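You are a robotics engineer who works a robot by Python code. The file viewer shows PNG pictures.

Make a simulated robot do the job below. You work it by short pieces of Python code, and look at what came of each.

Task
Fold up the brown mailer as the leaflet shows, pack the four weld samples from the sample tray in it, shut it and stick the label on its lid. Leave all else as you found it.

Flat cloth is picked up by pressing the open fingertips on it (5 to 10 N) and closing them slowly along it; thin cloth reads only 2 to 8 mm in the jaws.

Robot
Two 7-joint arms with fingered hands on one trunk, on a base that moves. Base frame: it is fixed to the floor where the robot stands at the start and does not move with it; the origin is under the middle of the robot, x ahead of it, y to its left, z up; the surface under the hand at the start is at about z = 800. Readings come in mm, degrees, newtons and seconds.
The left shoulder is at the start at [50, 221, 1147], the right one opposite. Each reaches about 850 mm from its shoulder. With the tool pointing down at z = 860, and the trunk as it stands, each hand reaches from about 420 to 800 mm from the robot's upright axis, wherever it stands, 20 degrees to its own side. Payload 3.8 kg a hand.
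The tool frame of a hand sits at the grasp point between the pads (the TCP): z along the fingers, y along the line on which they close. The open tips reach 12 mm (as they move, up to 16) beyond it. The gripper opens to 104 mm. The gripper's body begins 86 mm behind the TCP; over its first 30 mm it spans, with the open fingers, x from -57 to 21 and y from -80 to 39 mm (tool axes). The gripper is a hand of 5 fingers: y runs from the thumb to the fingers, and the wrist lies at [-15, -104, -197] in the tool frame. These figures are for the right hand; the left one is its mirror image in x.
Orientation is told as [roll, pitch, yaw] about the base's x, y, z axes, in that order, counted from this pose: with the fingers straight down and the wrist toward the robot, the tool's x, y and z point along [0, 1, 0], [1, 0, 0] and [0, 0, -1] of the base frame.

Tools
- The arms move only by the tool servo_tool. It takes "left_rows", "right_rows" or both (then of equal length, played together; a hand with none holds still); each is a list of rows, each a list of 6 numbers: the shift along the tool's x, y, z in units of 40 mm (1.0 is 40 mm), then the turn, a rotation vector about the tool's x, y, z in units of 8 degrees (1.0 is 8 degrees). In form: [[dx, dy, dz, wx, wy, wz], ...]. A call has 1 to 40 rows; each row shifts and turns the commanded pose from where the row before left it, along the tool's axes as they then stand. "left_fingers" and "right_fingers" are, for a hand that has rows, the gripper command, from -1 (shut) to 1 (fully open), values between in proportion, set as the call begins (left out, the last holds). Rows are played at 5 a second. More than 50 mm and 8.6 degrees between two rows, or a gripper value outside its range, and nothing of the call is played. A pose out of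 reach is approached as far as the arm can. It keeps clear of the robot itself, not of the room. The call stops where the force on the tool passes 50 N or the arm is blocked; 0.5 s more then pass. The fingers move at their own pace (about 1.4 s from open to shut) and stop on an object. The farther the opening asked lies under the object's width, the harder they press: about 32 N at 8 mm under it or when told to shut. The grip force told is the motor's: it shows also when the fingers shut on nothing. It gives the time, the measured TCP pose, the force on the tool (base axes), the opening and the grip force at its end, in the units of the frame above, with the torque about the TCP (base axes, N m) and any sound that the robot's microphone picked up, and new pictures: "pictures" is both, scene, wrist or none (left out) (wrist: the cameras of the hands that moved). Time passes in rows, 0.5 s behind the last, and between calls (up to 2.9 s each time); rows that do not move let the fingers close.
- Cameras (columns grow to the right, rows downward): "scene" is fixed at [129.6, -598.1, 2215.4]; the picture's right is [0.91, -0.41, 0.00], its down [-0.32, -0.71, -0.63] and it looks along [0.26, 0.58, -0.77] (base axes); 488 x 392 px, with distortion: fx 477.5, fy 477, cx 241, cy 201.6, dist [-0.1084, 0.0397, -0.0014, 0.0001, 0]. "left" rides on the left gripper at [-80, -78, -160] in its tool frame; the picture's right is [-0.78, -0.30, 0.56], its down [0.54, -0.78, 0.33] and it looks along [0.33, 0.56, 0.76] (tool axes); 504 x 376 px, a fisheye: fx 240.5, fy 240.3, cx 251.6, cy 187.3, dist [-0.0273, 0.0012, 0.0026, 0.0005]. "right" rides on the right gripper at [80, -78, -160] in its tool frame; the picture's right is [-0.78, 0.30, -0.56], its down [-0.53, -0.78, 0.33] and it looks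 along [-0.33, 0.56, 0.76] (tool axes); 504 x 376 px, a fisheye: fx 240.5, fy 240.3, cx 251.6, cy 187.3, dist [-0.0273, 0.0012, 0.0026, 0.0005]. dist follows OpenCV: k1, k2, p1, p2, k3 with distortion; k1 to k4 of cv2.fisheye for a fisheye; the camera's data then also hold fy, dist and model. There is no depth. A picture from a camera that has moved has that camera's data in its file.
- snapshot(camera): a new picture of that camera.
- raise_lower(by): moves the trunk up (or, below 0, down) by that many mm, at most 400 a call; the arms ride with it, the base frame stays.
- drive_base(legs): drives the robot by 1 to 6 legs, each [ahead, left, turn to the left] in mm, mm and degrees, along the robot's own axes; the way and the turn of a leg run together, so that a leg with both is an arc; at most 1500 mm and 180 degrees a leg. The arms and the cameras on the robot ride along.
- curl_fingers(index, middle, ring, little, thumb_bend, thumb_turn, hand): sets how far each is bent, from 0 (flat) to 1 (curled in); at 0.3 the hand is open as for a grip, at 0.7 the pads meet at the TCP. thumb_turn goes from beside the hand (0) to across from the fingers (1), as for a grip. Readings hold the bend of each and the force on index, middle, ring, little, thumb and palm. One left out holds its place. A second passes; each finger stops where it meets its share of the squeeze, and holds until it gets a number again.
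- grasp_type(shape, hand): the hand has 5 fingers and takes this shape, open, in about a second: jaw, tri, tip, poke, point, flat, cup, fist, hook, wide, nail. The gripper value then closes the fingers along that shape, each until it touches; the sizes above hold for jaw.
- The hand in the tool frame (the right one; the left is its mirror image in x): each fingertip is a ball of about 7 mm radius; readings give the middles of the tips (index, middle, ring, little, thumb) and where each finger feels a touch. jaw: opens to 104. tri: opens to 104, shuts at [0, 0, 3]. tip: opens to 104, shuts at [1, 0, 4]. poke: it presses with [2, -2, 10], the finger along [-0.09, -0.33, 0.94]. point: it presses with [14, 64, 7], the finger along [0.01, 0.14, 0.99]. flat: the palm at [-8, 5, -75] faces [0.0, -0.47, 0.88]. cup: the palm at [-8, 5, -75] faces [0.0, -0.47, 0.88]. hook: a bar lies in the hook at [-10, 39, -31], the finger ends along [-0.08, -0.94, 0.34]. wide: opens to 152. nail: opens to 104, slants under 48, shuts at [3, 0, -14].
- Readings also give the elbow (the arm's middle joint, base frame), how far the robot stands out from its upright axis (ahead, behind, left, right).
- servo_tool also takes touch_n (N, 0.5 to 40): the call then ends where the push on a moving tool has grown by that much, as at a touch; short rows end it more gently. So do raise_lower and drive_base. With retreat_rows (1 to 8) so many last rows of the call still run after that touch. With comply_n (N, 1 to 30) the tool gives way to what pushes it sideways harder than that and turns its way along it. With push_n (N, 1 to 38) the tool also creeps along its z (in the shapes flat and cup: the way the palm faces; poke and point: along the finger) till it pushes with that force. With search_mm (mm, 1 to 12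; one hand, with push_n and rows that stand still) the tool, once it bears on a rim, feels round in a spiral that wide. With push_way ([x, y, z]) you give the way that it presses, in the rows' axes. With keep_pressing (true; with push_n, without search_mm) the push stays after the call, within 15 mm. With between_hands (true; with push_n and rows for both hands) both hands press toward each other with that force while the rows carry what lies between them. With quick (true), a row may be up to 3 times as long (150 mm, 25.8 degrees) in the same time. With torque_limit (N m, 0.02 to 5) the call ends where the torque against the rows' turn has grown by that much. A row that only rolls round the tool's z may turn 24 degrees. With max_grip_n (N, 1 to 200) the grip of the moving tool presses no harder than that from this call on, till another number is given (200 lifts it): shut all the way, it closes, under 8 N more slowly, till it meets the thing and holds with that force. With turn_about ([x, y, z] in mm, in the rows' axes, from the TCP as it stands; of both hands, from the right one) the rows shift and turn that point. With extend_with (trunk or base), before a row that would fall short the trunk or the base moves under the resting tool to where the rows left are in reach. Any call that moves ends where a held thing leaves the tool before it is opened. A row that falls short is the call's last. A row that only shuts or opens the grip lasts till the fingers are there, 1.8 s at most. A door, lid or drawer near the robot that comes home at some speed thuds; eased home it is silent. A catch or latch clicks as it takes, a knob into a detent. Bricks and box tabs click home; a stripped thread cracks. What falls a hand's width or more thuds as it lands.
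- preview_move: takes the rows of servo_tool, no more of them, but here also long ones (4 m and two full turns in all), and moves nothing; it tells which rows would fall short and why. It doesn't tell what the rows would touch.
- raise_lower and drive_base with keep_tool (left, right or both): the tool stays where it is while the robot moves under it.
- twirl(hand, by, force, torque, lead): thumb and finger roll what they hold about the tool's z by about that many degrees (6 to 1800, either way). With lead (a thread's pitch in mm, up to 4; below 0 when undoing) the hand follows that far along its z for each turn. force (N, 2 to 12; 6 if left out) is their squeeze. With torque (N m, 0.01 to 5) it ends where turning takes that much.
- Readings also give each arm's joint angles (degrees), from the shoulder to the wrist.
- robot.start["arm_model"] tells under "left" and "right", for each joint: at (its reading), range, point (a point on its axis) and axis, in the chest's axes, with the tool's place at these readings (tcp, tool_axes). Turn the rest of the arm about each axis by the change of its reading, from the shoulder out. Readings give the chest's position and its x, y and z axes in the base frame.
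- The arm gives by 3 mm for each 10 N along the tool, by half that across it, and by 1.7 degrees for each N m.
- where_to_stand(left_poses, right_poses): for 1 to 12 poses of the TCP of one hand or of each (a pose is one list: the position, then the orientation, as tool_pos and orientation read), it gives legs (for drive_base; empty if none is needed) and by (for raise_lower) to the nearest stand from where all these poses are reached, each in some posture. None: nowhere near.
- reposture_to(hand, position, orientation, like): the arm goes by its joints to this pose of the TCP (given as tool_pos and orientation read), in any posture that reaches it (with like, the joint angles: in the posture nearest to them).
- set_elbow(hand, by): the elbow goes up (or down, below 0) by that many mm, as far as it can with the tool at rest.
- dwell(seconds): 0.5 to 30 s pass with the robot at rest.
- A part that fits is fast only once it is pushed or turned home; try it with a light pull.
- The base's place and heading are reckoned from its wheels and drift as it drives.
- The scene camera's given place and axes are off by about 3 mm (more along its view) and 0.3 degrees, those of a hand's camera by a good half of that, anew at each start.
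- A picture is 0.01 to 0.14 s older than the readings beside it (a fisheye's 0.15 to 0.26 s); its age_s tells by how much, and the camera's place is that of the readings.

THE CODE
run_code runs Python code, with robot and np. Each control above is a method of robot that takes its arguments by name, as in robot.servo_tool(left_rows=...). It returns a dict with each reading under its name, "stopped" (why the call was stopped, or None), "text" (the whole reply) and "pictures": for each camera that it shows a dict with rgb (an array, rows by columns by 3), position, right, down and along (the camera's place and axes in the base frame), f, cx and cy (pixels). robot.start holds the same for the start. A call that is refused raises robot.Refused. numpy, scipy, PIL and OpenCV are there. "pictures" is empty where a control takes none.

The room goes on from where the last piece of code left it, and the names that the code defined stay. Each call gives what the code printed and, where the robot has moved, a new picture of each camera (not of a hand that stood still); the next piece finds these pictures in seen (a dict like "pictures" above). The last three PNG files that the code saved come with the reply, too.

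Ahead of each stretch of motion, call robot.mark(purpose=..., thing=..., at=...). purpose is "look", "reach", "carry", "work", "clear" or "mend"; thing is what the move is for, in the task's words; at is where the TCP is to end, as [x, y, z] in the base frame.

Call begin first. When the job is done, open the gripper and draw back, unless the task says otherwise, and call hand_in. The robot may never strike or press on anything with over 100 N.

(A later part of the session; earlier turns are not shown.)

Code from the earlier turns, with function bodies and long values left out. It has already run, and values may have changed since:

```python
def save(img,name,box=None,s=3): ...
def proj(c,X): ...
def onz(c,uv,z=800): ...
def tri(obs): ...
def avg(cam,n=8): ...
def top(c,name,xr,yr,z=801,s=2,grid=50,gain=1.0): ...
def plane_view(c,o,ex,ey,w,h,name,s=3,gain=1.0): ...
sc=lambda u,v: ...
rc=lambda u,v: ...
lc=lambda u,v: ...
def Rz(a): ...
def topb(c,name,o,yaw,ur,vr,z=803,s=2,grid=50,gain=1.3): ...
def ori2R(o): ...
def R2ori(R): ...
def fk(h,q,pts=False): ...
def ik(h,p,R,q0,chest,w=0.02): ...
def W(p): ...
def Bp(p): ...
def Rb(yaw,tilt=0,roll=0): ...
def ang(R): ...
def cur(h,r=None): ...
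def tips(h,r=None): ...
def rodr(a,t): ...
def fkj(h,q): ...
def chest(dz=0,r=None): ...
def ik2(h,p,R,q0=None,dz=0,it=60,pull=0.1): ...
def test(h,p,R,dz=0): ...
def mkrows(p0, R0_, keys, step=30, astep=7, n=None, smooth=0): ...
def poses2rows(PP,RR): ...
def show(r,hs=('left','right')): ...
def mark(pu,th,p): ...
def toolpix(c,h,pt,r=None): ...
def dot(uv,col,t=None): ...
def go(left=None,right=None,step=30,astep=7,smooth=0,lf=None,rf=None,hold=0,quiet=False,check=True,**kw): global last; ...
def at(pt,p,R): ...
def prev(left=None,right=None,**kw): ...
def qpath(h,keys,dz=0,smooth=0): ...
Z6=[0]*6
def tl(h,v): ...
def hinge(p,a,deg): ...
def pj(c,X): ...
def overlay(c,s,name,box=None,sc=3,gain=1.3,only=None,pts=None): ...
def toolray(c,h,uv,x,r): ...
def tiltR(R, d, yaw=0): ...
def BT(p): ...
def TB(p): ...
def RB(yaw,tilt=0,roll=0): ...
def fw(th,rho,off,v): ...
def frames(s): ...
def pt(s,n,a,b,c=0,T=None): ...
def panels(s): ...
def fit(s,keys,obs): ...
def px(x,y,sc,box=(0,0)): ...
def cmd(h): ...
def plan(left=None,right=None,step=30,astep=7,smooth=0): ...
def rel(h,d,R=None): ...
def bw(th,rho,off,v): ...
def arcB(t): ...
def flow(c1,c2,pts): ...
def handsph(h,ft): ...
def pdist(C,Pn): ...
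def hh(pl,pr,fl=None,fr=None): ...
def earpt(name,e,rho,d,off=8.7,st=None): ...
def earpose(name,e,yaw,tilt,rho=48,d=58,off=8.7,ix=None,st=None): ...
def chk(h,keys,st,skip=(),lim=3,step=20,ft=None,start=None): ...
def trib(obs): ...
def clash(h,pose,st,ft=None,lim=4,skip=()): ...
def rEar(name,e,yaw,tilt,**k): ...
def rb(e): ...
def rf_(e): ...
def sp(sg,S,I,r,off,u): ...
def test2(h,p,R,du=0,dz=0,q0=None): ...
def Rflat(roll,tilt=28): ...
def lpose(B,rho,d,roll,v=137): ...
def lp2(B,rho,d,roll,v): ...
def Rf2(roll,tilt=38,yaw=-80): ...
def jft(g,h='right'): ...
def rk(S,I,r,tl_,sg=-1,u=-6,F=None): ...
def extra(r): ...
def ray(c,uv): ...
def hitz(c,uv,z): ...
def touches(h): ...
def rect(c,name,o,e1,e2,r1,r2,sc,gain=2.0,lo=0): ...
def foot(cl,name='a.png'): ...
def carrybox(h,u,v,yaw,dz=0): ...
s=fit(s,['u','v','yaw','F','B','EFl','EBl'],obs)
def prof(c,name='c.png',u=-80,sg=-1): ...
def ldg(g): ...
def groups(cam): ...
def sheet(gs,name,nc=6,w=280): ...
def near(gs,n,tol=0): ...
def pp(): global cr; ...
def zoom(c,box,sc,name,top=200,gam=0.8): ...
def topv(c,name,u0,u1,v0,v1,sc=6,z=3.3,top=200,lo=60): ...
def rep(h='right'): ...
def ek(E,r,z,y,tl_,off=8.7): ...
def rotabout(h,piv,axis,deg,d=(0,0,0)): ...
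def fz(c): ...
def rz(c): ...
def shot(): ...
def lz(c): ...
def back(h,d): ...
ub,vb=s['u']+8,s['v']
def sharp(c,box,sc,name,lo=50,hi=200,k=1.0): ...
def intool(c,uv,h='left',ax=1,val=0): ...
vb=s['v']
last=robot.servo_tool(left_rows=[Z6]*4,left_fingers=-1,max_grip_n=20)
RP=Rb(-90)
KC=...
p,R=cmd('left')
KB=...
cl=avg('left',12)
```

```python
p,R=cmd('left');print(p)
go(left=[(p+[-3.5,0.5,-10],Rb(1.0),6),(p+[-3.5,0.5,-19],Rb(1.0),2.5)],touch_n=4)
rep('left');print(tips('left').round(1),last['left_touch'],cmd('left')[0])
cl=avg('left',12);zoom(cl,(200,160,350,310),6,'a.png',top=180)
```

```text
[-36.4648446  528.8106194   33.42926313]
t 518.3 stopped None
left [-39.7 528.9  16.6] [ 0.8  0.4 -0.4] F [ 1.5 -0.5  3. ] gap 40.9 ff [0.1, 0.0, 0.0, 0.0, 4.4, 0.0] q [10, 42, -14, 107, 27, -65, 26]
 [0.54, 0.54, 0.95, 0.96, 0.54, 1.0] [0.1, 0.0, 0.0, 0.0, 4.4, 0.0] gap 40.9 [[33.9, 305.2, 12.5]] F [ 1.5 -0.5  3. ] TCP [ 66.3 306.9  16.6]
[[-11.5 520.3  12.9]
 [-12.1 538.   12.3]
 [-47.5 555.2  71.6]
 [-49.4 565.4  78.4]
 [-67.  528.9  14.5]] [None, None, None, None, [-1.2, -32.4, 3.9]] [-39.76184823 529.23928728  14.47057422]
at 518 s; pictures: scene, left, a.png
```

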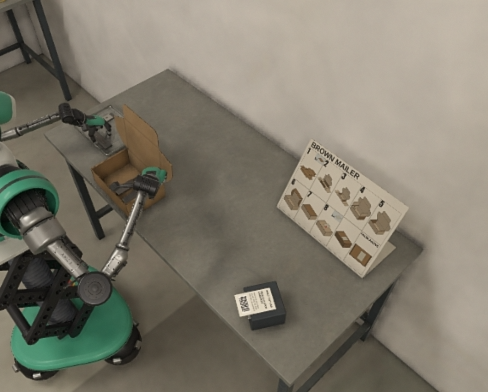

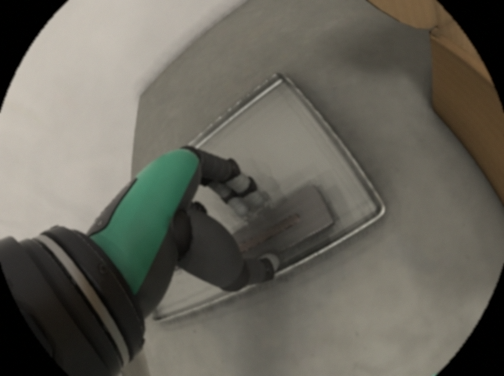

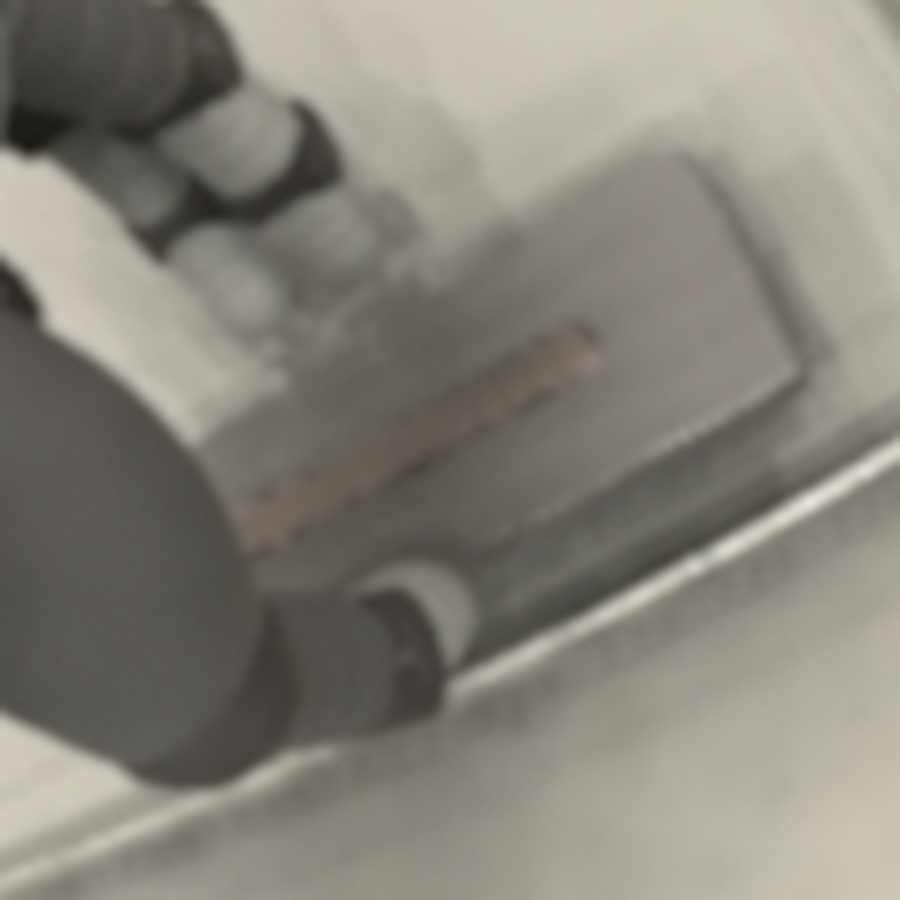

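```python
p,R=cmd('left')
go(left=[(p+[11,0,0.5],R,4)],lf=-0.29,quiet=True);rep('left');print(last['left_touch'],last['left_fingertips'])
last=robot.servo_tool(left_rows=[Z6]*5,push_n=14);rep('left');print(tips('left').round(1),last['left_touch'],cmd('left')[0])
cl=avg('left',12);zoom(cl,(200,160,350,310),6,'a.png',top=180)
```

```text
['stopped in row 3 (left hand): the held thing left the tool; the commanded pose is now the measured one'] [0.55, 0.55, 0.95, 0.96, 0.56, 1.0] [0.3, 0.6, 0.1, 0.0, 1.7, 0.1] gap 37.7 [[95.2, 318.5, 8.5], [43.6, 302.9, 4.0]] F [ 0.6 -0.3  3. ] TCP [ 73.3 307.3  15.8]
[None, [10.9, 22.0, 7.4], None, None, [-3.9, -29.8, 11.6]] [[-8.3, 25.7, 4.2], [7.9, 26.6, 3.6], [26.1, -7.0, -55.2], [35.5, -8.3, -61.7], [-0.4, -27.5, 2.9]]
 [0.55, 0.56, 0.95, 0.96, 0.56, 1.0] [0.1, 0.7, 0.0, 0.0, 15.7, 0.0] gap 38.0 [[92.9, 316.7, 11.4], [42.7, 302.9, 3.8]] F [ 0.4  0.  12.3] TCP [ 73.5 307.5  15.6]
[[ -6.6 521.5  11.6]
 [ -6.  537.7  12.1]
 [-40.2 555.8  70.6]
 [-41.6 565.2  77. ]
 [-59.9 528.6  12.6]] [None, [9.0, 19.5, 4.2], None, None, [-4.0, -31.0, 11.7]] [-32.86019128 530.01998957   7.83575138]
at 521 s; pictures: scene, left, a.png
```

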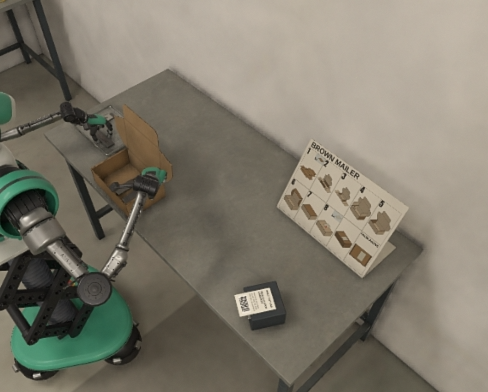

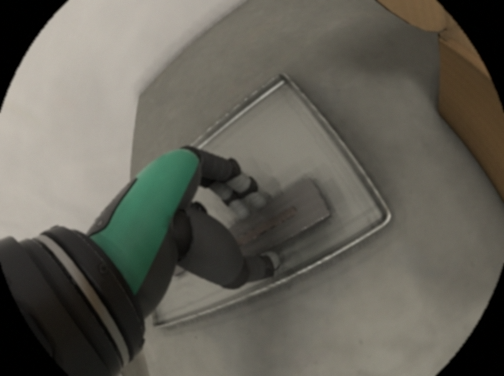

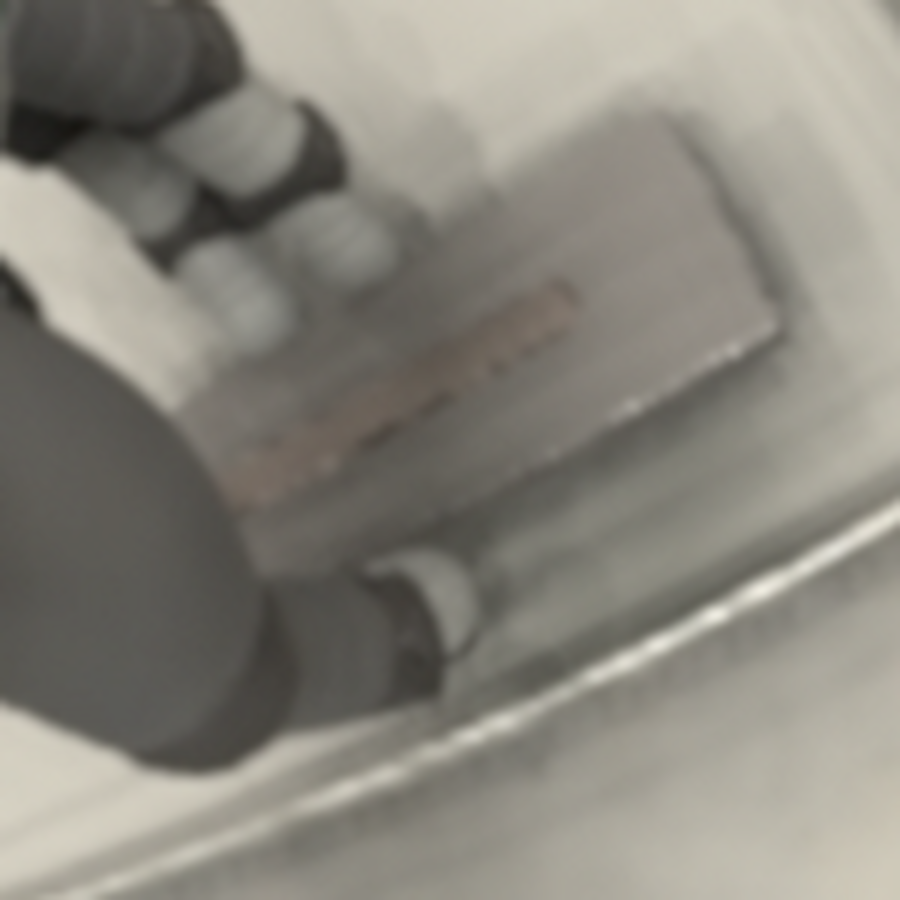

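```python
p,R=cmd('left')
go(left=[(p+[2,0,5.5],Rb(1,-1),3),(p+[5,0,3.5],Rb(1,-2.2),3)],quiet=True);rep('left');print(last['left_touch'])
last=robot.servo_tool(left_rows=[Z6]*4,push_n=14);rep('left');print(tips('left').round(1),last['left_touch'],cmd('left')[0])
```

```text
[0.58, 0.57, 0.95, 0.96, 0.55, 1.0] [5.0, 3.7, 0.1, 0.0, 1.0, 0.1] gap 35.9 [[102.0, 296.7, 4.7], [99.9, 320.5, 3.1], [57.7, 307.5, 11.7]] F [-0.9 -0.4  8.9] TCP [ 77.9 307.   15.8]
[[-10.6, 24.2, 10.4], [13.2, 22.5, 12.0], None, None, [0.8, -20.1, 4.7]]
 [0.57, 0.56, 0.95, 0.96, 0.55, 1.0] [8.3, 5.3, 0.0, 0.0, 0.5, 0.0] gap 37.0 [[103.0, 295.9, 2.6], [101.0, 319.5, 3.8], [57.7, 306.3, 11.7]] F [-2.7 -0.8 12.5] TCP [ 77.5 307.   15.5]
[[ -5.1 520.2  11. ]
 [ -3.6 538.4  11.1]
 [-34.6 555.   70.8]
 [-35.9 564.4  77.4]
 [-54.9 528.2  12.8]] [[-11.4, 25.6, 12.3], [12.2, 23.9, 11.2], None, None, [-0.4, -19.7, 4.2]] [-27.7041264  530.00225949   7.47675491]
at 523 s; pictures: scene, left
```

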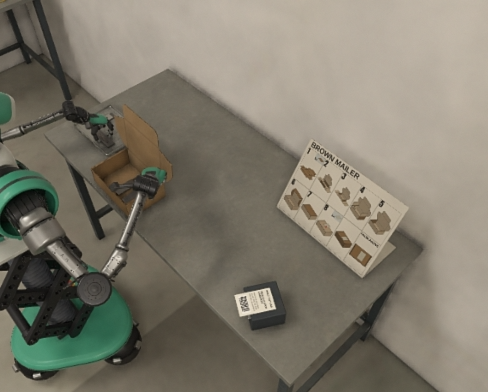

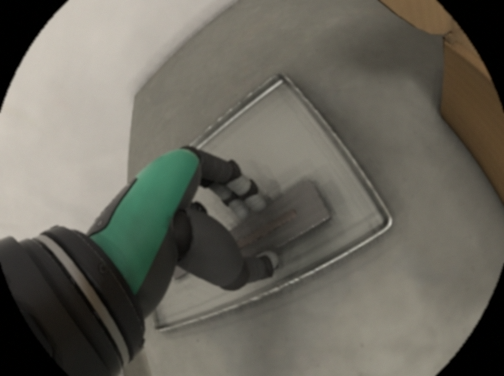

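```python
p,R=cmd('left')
go(left=[(p+[-1,0,0],Rb(1,-0.7),3)],quiet=True);rep('left');print(last['left_touch'],tips('left')[[0,1,4]].round(1))
last=robot.servo_tool(left_rows=[Z6]*6,left_fingers=-1,max_grip_n=22);rep('left');print(last['left_touch'],tips('left')[[0,1,4]].round(1))
mark('carry','weld sample (bead plate)',(ub,vb+60,16))
p,R=cmd('left')
go(left=[(p+[0,0,19],R,4)],hold=3,quiet=True,max_grip_n=18);rep('left');print(last['left_touch'],last['left_fingertips'],last['left_wrist_torque'])
cl=avg('left',12);zoom(cl,(200,160,350,310),6,'a.png',top=180)
```

```text
[0.53, 0.56, 0.95, 0.96, 0.58, 1.0] [4.3, 7.0, 0.0, 0.0, 3.7, 0.0] gap 35.4 [[108.7, 296.1, 3.7], [101.0, 319.6, 3.1], [49.6, 304.1, 5.3]] F [-1.4 -0.1 14.5] TCP [ 77.5 306.9  15.7]
[[-11.3, 31.2, 11.7], [12.3, 23.9, 12.3], None, None, [-2.3, -27.8, 10.7]] [[  1.3 520.9  11.3]
 [ -3.6 538.4  11.6]
 [-55.  528.6  12.2]]
 [0.59, 0.6, 0.97, 0.98, 0.58, 1.0] [20.4, 10.0, 0.0, 0.0, 21.3, 0.1] gap 28.8 [[99.5, 298.5, 7.1], [95.3, 316.0, 10.6], [59.8, 306.6, 11.8]] F [ 2.8 -0.1 14. ] TCP [ 79.  306.5  15.1]
[[-8.4, 20.4, 7.9], [9.2, 16.5, 4.3], None, None, [0.4, -19.2, 3.5]] [[ -5.2 519.7  10.9]
 [ -6.4 537.9  11.8]
 [-49.7 528.8  12.6]]
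 [0.63, 0.63, 1.0, 1.0, 0.59, 1.0] [7.4, 6.0, 0.1, 0.0, 15.9, 0.0] gap 22.6 [[88.5, 300.3, 21.7], [89.7, 317.8, 21.9], [54.2, 314.9, 16.6]] F [ 0.1  0.  -2.5] TCP [ 76.5 309.2  25.5]
[[-9.1, 11.9, 3.5], [8.3, 13.4, 3.2], None, None, [6.2, -22.0, 9.5]] [[-8.6, 15.6, 2.4], [7.8, 18.1, 2.8], [25.3, -4.4, -65.8], [36.8, -5.1, -70.8], [1.0, -20.0, 2.1]] [0.02, 0.01, -0.02]
at 527 s; pictures: scene, left, a.png
```

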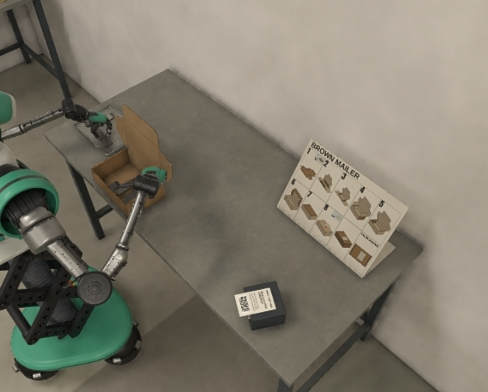

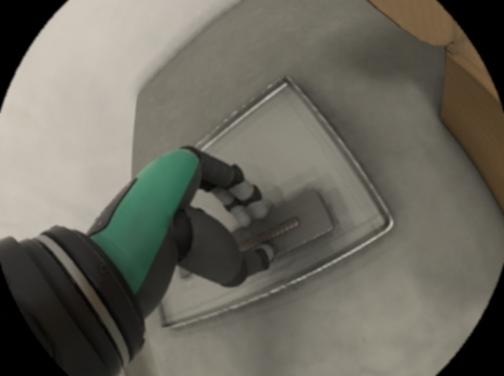

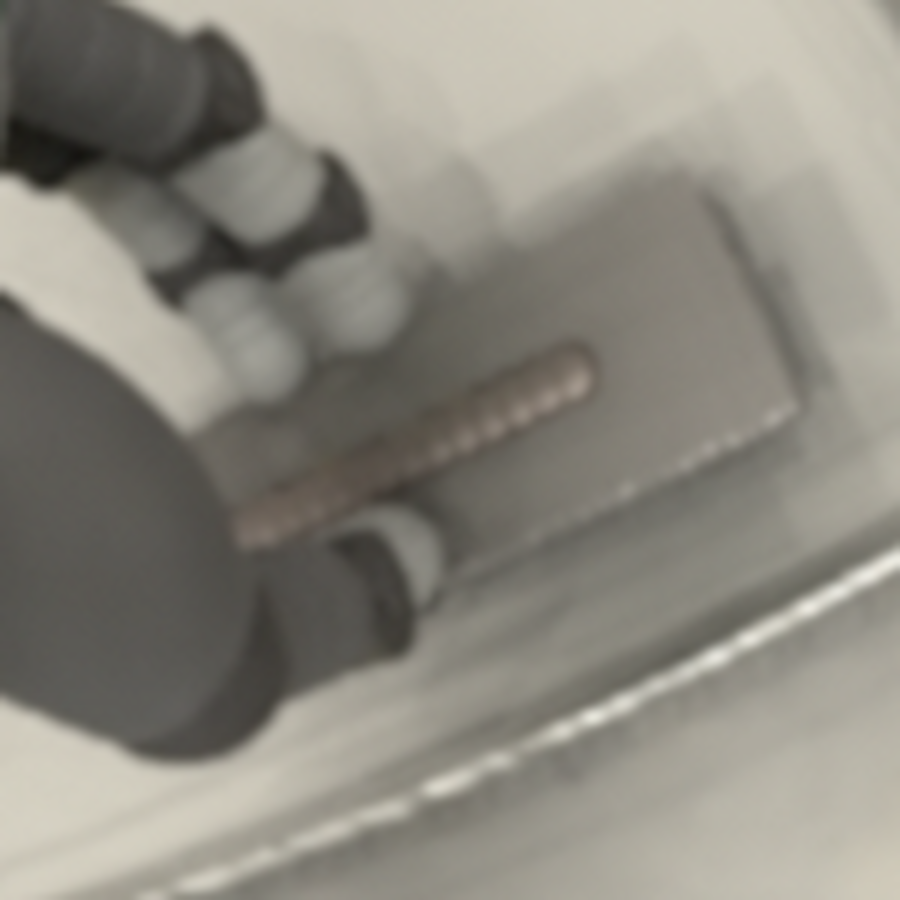

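```python
p,R=cmd('left');print(p)
mark('mend','weld sample (bead plate)',(p[0],486,24))
R2=Rb(1,-0.7,-5)
go(left=[(p+[0,-3,11],R,5),(p+[2,-44,11],Rb(1,-0.7,-2),9)],quiet=True,smooth=1);rep('left');print(last['left_touch'])
if last['stopped'] is None:
    p,R=cmd('left');go(left=[(p+[0,0,-14],R2,2.5)],touch_n=3);rep('left');print(last['left_touch'])
cl=avg('left',12);zoom(cl,(200,130,380,310),5,'a.png',top=180)
```

```text
[-28.58083453 529.78290981  26.3735366 ]
 [0.62, 0.63, 1.0, 1.0, 0.59, 1.0] [7.7, 5.4, 0.0, 0.0, 15.2, 0.1] gap 22.5 [[90.2, 254.9, 31.8], [91.3, 272.0, 32.2], [56.8, 268.5, 25.9]] F [-0.4 -0.1 -2.6] TCP [ 78.4 264.1  36.8]
[[-9.2, 11.7, 5.2], [7.8, 13.1, 4.1], None, None, [5.2, -21.4, 11.0]]
t 531.3 stopped stopped in row 6 (left hand): the force on the tool changed by as much as was asked; the commanded pose now lies on the row's line, as far along as the tool got
left [-27.  486.6  25.6] [ 0.9 -0.7 -4.2] F [-0.3 -0.1 -1.6] gap 22.4 ff [7.8, 5.1, 0.0, 0.0, 15.4, 0.0] q [16, 37, -17, 106, 27, -69, 28]
["stopped in row 6 (left hand): the force on the tool changed by as much as was asked; the commanded pose now lies on the row's line, as far along as the tool got"] [0.62, 0.63, 1.0, 1.0, 0.59, 1.0] [7.8, 5.1, 0.0, 0.0, 15.4, 0.0] gap 22.4 [[91.9, 255.2, 21.5], [91.4, 273.6, 21.1], [55.8, 268.8, 14.7]] F [-0.3 -0.1 -1.6] TCP [ 79.  264.6  25.6]
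[[-9.3, 12.8, 4.6], [9.1, 12.6, 3.7], None, None, [5.3, -23.0, 10.8]]
at 531 s; pictures: scene, left, a.png
```

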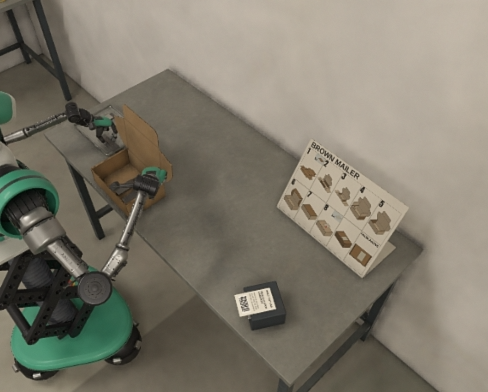

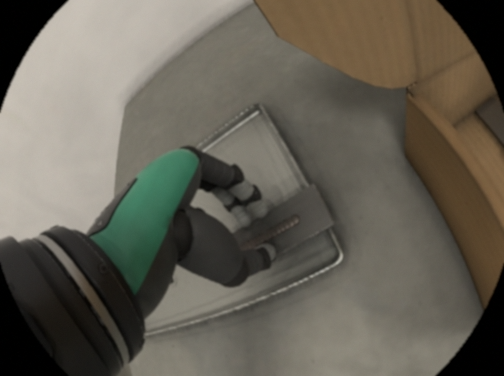

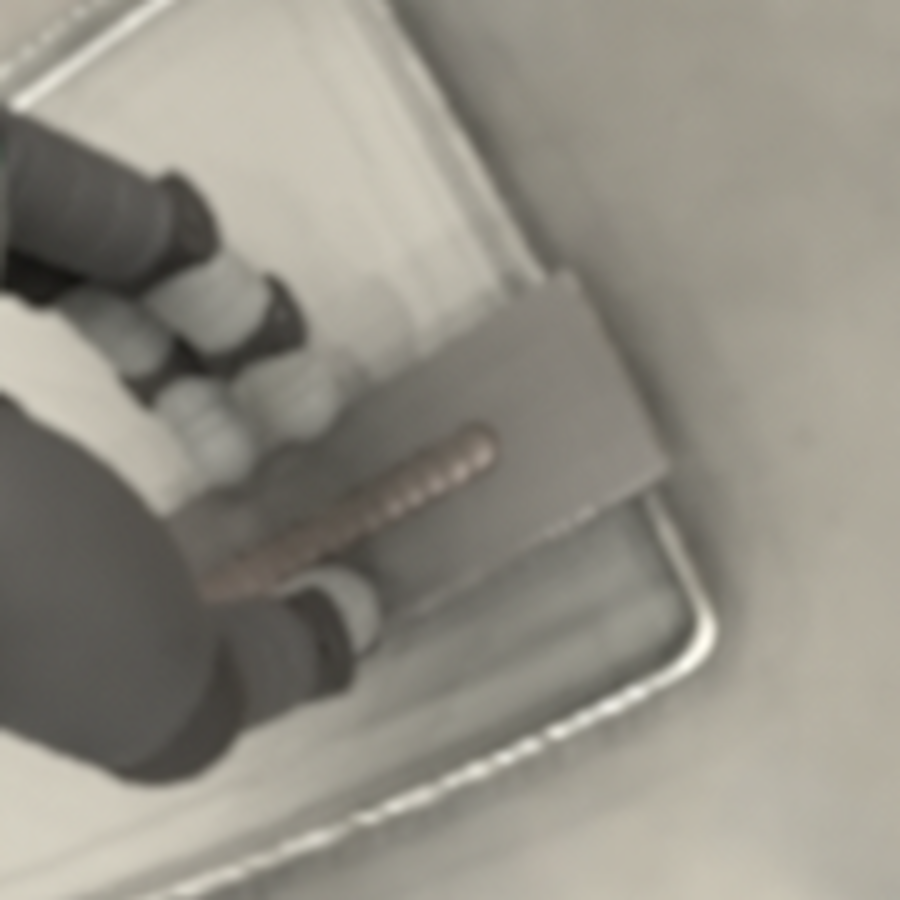

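```python
p,R=cmd('left')
go(left=[(p+[0,-4,0],R,3),(p+[0,-4,-4],Rb(1,-0.7,-6),2)],quiet=True);rep('left');print(last['left_touch'])
last=robot.servo_tool(left_rows=[Z6]*3,left_fingers=-0.14);rep('left');print(tips('left')[[0,1,4]].round(1))
cl=avg('left',12);topv(cl,'b.png',-100,60,410,600,sc=6,z=16.5,top=200,lo=30);zoom(avg('right',12),(140,10,220,85),12,'c.png',top=200)
```

```text
[0.62, 0.62, 1.0, 1.0, 0.59, 1.0] [7.9, 6.7, 0.1, 0.0, 15.8, 0.0] gap 22.4 [[92.1, 250.8, 22.9], [90.9, 268.8, 21.8], [56.7, 263.9, 16.7]] F [1.1 1.5 5.2] TCP [ 78.9 260.3  26.4]
[[-9.4, 13.1, 4.4], [8.7, 12.1, 3.7], None, None, [4.9, -22.1, 9.4]]
 [0.53, 0.53, 0.95, 0.96, 0.53, 1.0] [0.0, 0.1, 0.0, 0.0, 0.0, 0.1] gap 44.2 [] F [ 0.   0.1 -0.3] TCP [ 79.3 261.1  27.1]
[[  2.  474.3  24.1]
 [  1.7 492.   21.3]
 [-56.5 482.3  24.7]]
at 535 s; pictures: scene, left, b.png, c.png
```

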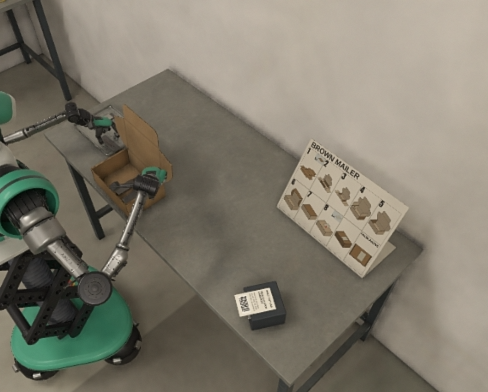

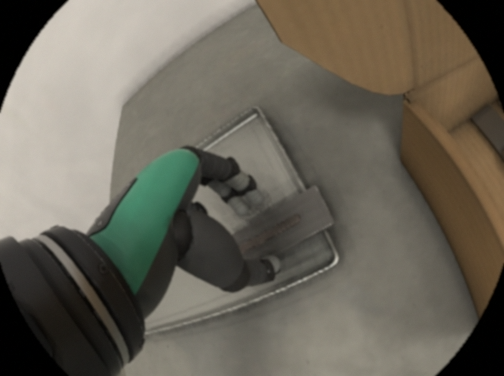

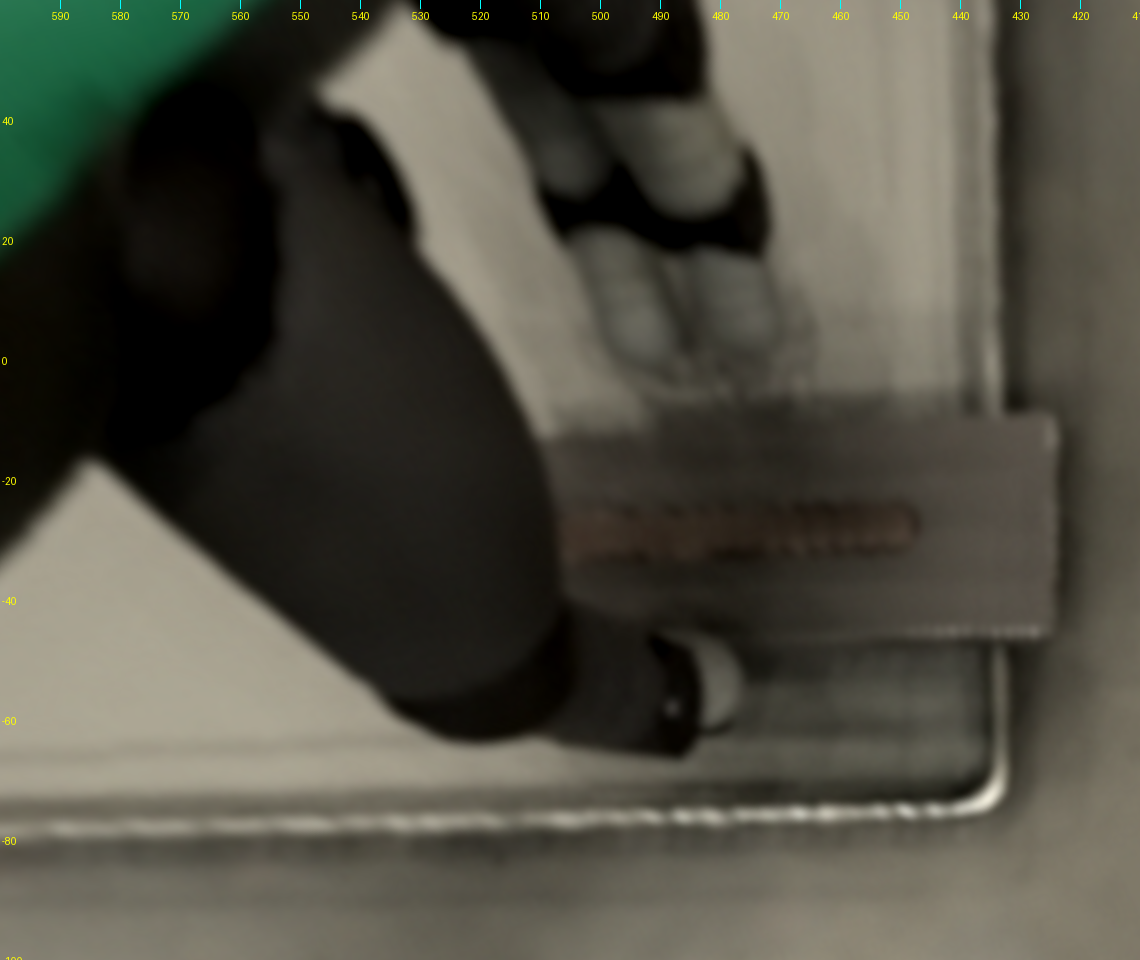

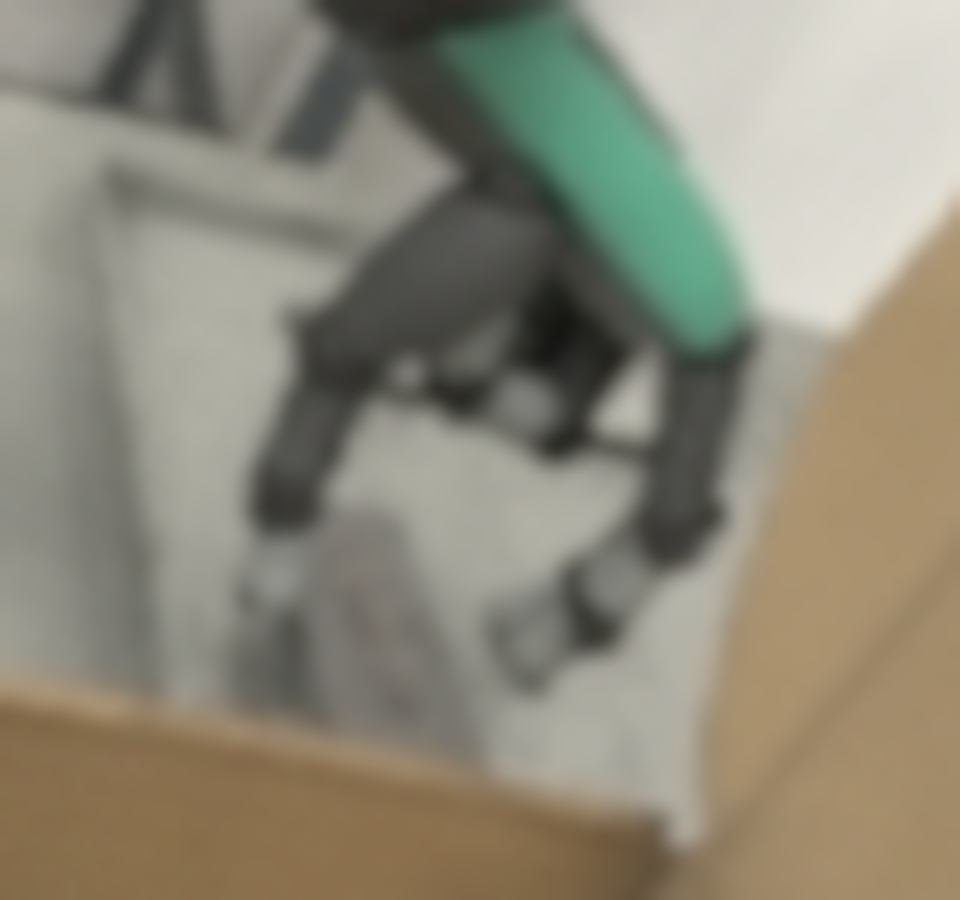

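```python
p,R=cmd('left');print(p)
R2=Rb(1.8,0,-6)
go(left=[(np.array([p[0]-1.5,p[1]+0.5,p[2]-10.5]),R2,3.5)],touch_n=3);rep('left');print(tips('left')[[0,1,4]].round(1))
last=robot.servo_tool(left_rows=[Z6]*4,left_fingers=-1,max_grip_n=20);rep('left');print(last['left_touch'])
mark('carry','weld sample (bead plate)',(ub,vb+60,16))
p,R=cmd('left')
go(left=[(p+[0,0,16],R,5)],hold=1,quiet=True);rep('left');print(last['left_touch'],last['left_fingertips'],last['left_wrist_torque'])
cl=avg('left',12);zoom(cl,(200,160,350,310),6,'a.png',top=180)
```

```text
[-26.74402586 481.65500272  22.11816264]
t 536.6 stopped stopped in row 4 (left hand): the force on the tool changed by as much as was asked; the commanded pose now lies on the row's line, as far along as the tool got
left [-27.8 482.   18.7] [ 1.5 -0.  -6.2] F [ 0.3 -0.2  0.6] gap 44.0 ff [0.1, 0.8, 0.1, 0.0, 0.0, 0.0] q [14, 36, -17, 106, 27, -66, 28]
["stopped in row 4 (left hand): the force on the tool changed by as much as was asked; the commanded pose now lies on the row's line, as far along as the tool got"] [0.53, 0.53, 0.95, 0.96, 0.53, 1.0] [0.1, 0.8, 0.1, 0.0, 0.0, 0.0] gap 44.0 [[105.5, 272.1, 6.2]] F [ 0.3 -0.2  0.6] TCP [ 78.2 260.   18.7]
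[[  1.  473.6  16. ]
 [  0.5 491.   13.9]
 [-57.6 480.8  16. ]]
 [0.61, 0.61, 1.0, 1.0, 0.55, 1.0] [9.1, 8.3, 0.0, 0.0, 17.8, 0.0] gap 30.0 [[93.4, 251.2, 13.2], [91.8, 268.8, 13.0], [57.2, 260.0, 13.8]] F [0.1 0.1 0.3] TCP [ 77.8 260.6  16.5]
[[-9.4, 15.3, 4.2], [8.1, 14.2, 2.6], None, None, [0.2, -20.6, 2.8]]
 [0.61, 0.61, 1.0, 1.0, 0.57, 1.0] [8.9, 8.9, 0.0, 0.0, 17.9, 0.0] gap 28.9 [[93.3, 251.8, 29.3], [93.2, 268.9, 28.3], [57.7, 260.7, 29.2]] F [-0.   0.9 -3.1] TCP [ 78.4 261.   32.6]
[[-9.2, 14.7, 4.3], [7.9, 15.0, 3.4], None, None, [0.6, -20.7, 3.4]] [[-8.7, 19.0, 4.6], [7.9, 19.9, 3.4], [24.6, -4.2, -64.9], [37.2, -5.8, -70.8], [1.3, -26.0, 3.1]] [0.04, 0.0, 0.0]
at 540 s; pictures: scene, left, a.png
```

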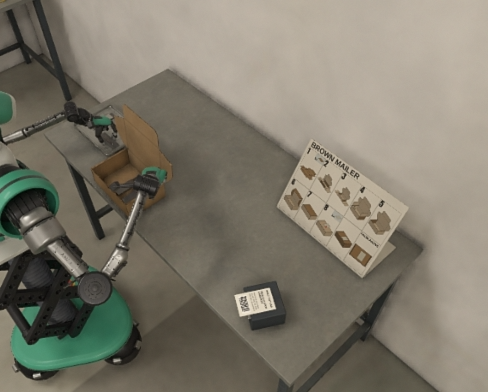

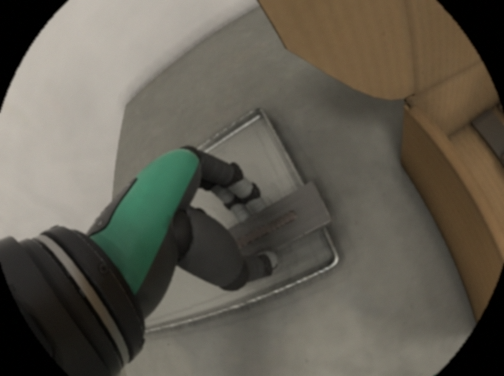

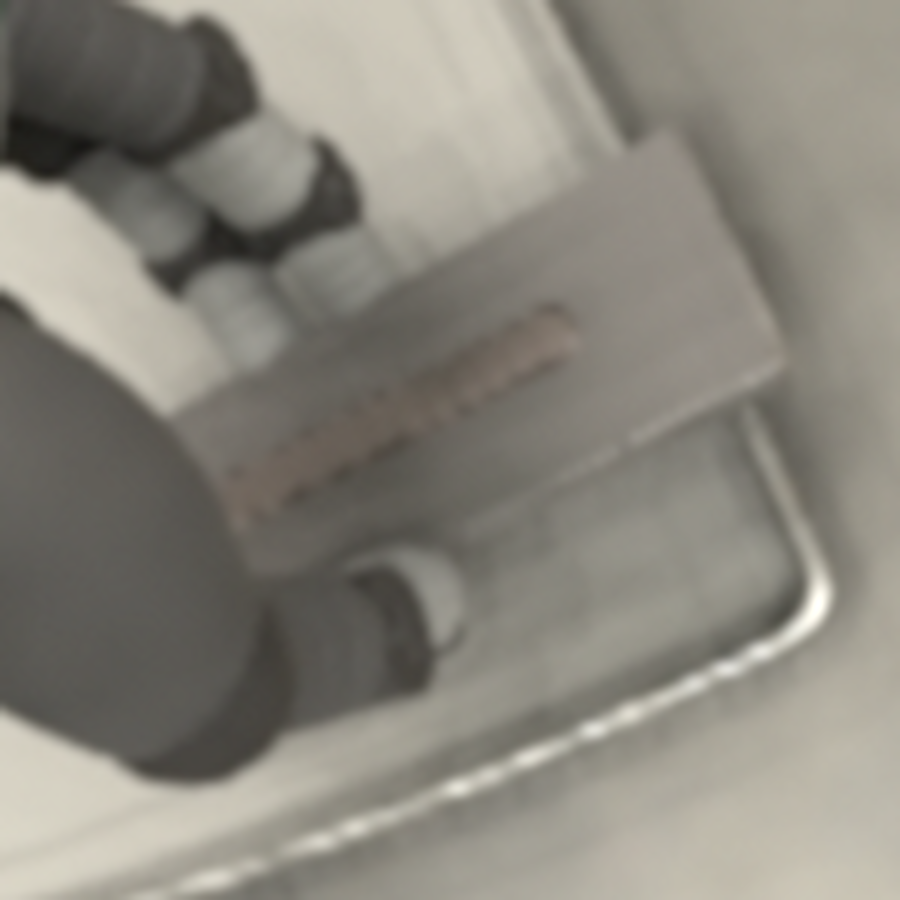

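```python
p,R=cmd('left')
RP=Rb(-90,-6,0)
KC=[(p+[-14,0,16],Rb(-6,0,-6),12),(np.array([-85,468,80.]),Rb(-42,0,-4),20),(np.array([-116,415,120.]),Rb(-76,-2,-1),22),(np.array([-114,330,124.]),RP,24),(np.array([ub-3,vb+58,104.]),RP,22),(np.array([ub+2,vb+59,32.]),RP,20)]
chk('left',KC+[(np.array([ub+2,vb+59,16.]),RP)],s,lim=8)
go(left=KC,smooth=2,astep=5.5);rep('left');print(last['left_touch'])
if last['stopped'] is None:
    p,R=cmd('left');go(left=[(p+[0,0,-20],R,3.5)],touch_n=5);rep('left');print(last['left_touch'])
cl=avg('left');zoom(cl,(170,100,400,330),4,'a.png',top=170)
```

```text
[ 78. 261.  33.] [ 1.5 -0.2 -6.1] ['tray/mt -1']
   [ 71. 261.  41.] [-2.5 -0.1 -6.1] ['tray/mt 8']
   [ 8. 59. 55.] [-90.  -6.   0.] ['stl/t2 6', 'Il/t2 4']
   [10. 59. 35.] [-90.  -6.   0.] ['stl/t1 7', 'Il/t2 4']
   [10. 59. 16.] [-90.  -6.   0.] ['base/it -1', 'Il/t2 4', 'table/it 2']
  nearest to other hand ('m1', 'i2', 188)
t 545.1 stopped None
left [-96.1 280.4  31.7] [-89.6  -6.1   0. ] F [-0.7 -0.7 -2.3] gap 28.1 ff [10.1, 8.5, 0.1, 0.0, 18.3, 0.0] q [40, 26, -45, 94, 65, -80, -46]
 [0.6, 0.6, 1.0, 1.0, 0.55, 1.0] [10.1, 8.5, 0.1, 0.0, 18.3, 0.0] gap 28.1 [[0.6, 44.3, 25.7], [20.0, 44.7, 26.4], [9.9, 79.2, 30.7]] F [-0.7 -0.7 -2.3] TCP [ 9.9 58.4 31.7]
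[[-9.4, 14.6, 4.5], [10.0, 14.3, 3.8], None, None, [0.1, -20.6, 3.2]]
t 546.8 stopped stopped in row 6 (left hand): the force on the tool changed by as much as was asked; the commanded pose now lies on the row's line, as far along as the tool got
left [-95.  280.6  19.6] [-89.6  -6.    0.1] F [ 0.6  1.2 -1.6] gap 28.0 ff [9.3, 11.2, 0.1, 0.1, 18.6, 0.1] q [39, 26, -45, 93, 64, -79, -47]
["stopped in row 6 (left hand): the force on the tool changed by as much as was asked; the commanded pose now lies on the row's line, as far along as the tool got"] [0.61, 0.6, 1.0, 1.0, 0.57, 1.0] [9.3, 11.2, 0.1, 0.1, 18.6, 0.1] gap 28.0 [[1.9, 43.9, 13.2], [19.9, 41.0, 13.4], [11.3, 79.4, 19.1]] F [ 0.6  1.2 -1.6] TCP [11.  58.6 19.6]
[[-9.2, 15.2, 4.8], [8.7, 18.2, 4.3], None, None, [0.4, -20.7, 2.7]]
at 547 s; pictures: scene, left, a.png
```

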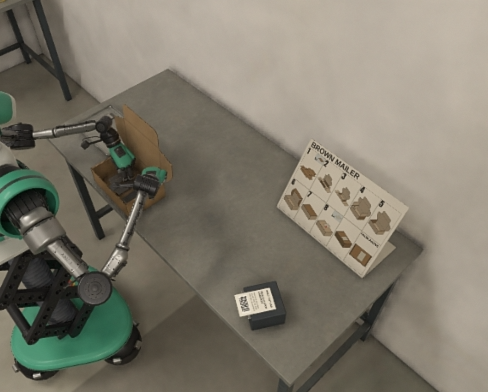

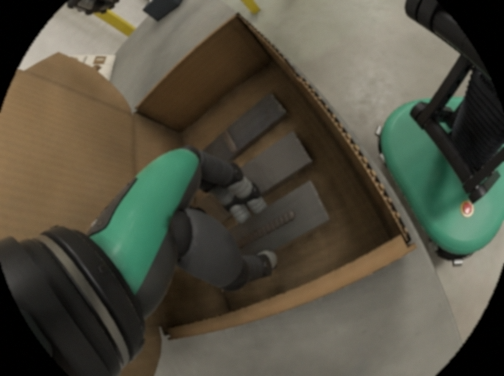

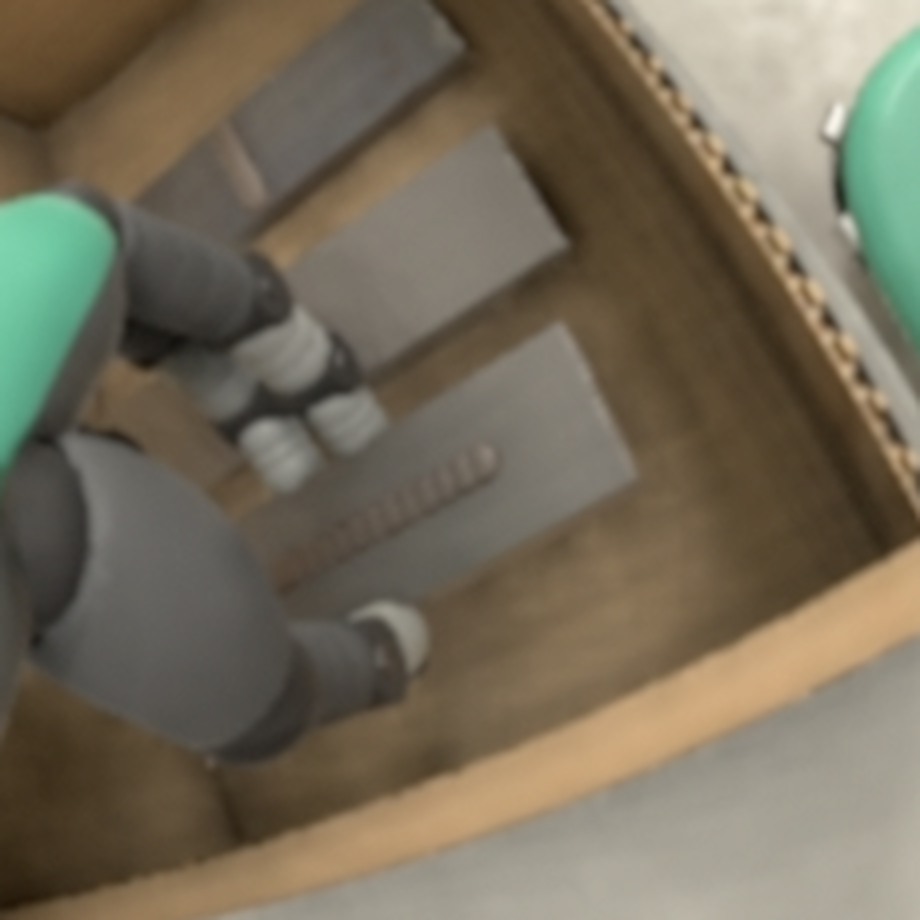

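```python
p,R=cmd('left')
mark('clear','weld sample (bead plate)',(p[0],p[1],110))
go(left=[(p+[0,1.5,-1],R,1)],lf=-0.3,quiet=True);rep('left')
mark('reach','weld sample (spot welds)',(32,631,38))
KB=[(p+[0,0,24],R,12),(p+[-6,2,92],RP,28),(np.array([-112,370,122.]),Rb(-72)),(np.array([-95,480,118.]),Rb(-30)),(np.array([-50,570,105.]),Rb(20)),(np.array([10,620,78.]),Rb(68)),(np.array([30,630,56.]),Rb(88)),(np.array([32,631,38.]),Rb(90),15)]
chk('left',KB,s,lim=6,ft=last['left_fingertips'])
prev(left=KB,smooth=2,astep=8)
```

```text
[0.58, 0.58, 1.0, 1.0, 0.56, 1.0] [0.0, 2.3, 0.1, 0.0, 0.0, 0.1] gap 37.3 [[19.9, 26.6, 14.6]] F [0.3 1.2 2.2] TCP [10.5 60.8 21.6]
   [11. 61. 22.] [-89.6  -5.9   0.2] ['base/it 5', 'EFl/t2 6', 'EBl/t2 5', 'stl/t1 5', 'Il/t2 -0']
   [11. 60. 33.] [-89.6  -6.    0.1] ['stl/t1 5', 'Il/t2 1']
   [11. 59. 48.] [-89.6  -6.    0.1] ['stl/tp 3', 'Il/t2 2']
   [138. 409.  38.] [90. -0.  0.] ['tray/it 5']
  nearest to other hand ('m1', 'i2', 183)
29 rows: every row is in reach
at 548 s; pictures: scene, left
```

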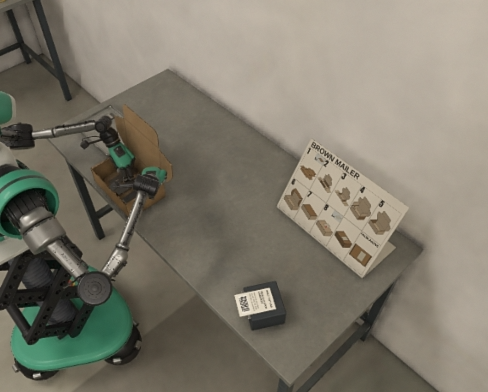

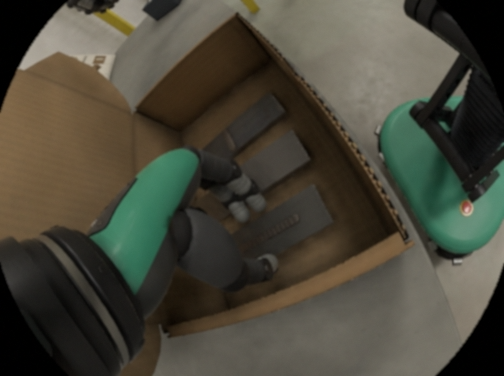

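```python
p,R=cmd('left')
KB[0]=(p+[0,-2,24],R,12);KB[1]=(p+[-6,-8,92],RP,28)
go(left=KB[:3],smooth=1,astep=8,quiet=True);rep('left')
go(left=KB[3:],smooth=2,astep=8,hold=1,lf=-0.12);rep('left');print(tips('left').round(1))
cl=avg('left',12);CL6=cl
topv(cl,'b.png',-60,130,540,720,sc=5.5,z=14,top=220,lo=30);overlay(avg('right'),s,'a.png',sc=2)
```

```text
[0.56, 0.55, 0.95, 0.96, 0.55, 1.0] [0.0, 0.0, 0.1, 0.1, 0.0, 0.0] gap 37.5 [] F [ 0.9 -0.4  0.4] TCP [ -5.1 147.6 123.4]
t 555.2 stopped None
left [ 31.5 632.1  38.2] [90.  -0.2  0. ] F [0.1 0.5 0.2] gap 44.1 ff [0.1, 0.1, 0.0, 0.1, 0.0, 0.1] q [44, 21, -18, 66, -10, -102, 90]
 [0.52, 0.52, 0.95, 0.96, 0.55, 1.0] [0.1, 0.1, 0.0, 0.1, 0.0, 0.1] gap 44.1 [] F [0.1 0.5 0.2] TCP [137.5 410.1  38.2]
[[ 41.1 662.1  34.1]
 [ 23.3 662.   34.5]
 [  6.7 625.2  93.8]
 [ -4.1 624.2 100.5]
 [ 31.2 602.1  36.5]]
at 555 s; pictures: scene, left, b.png, a.png
```

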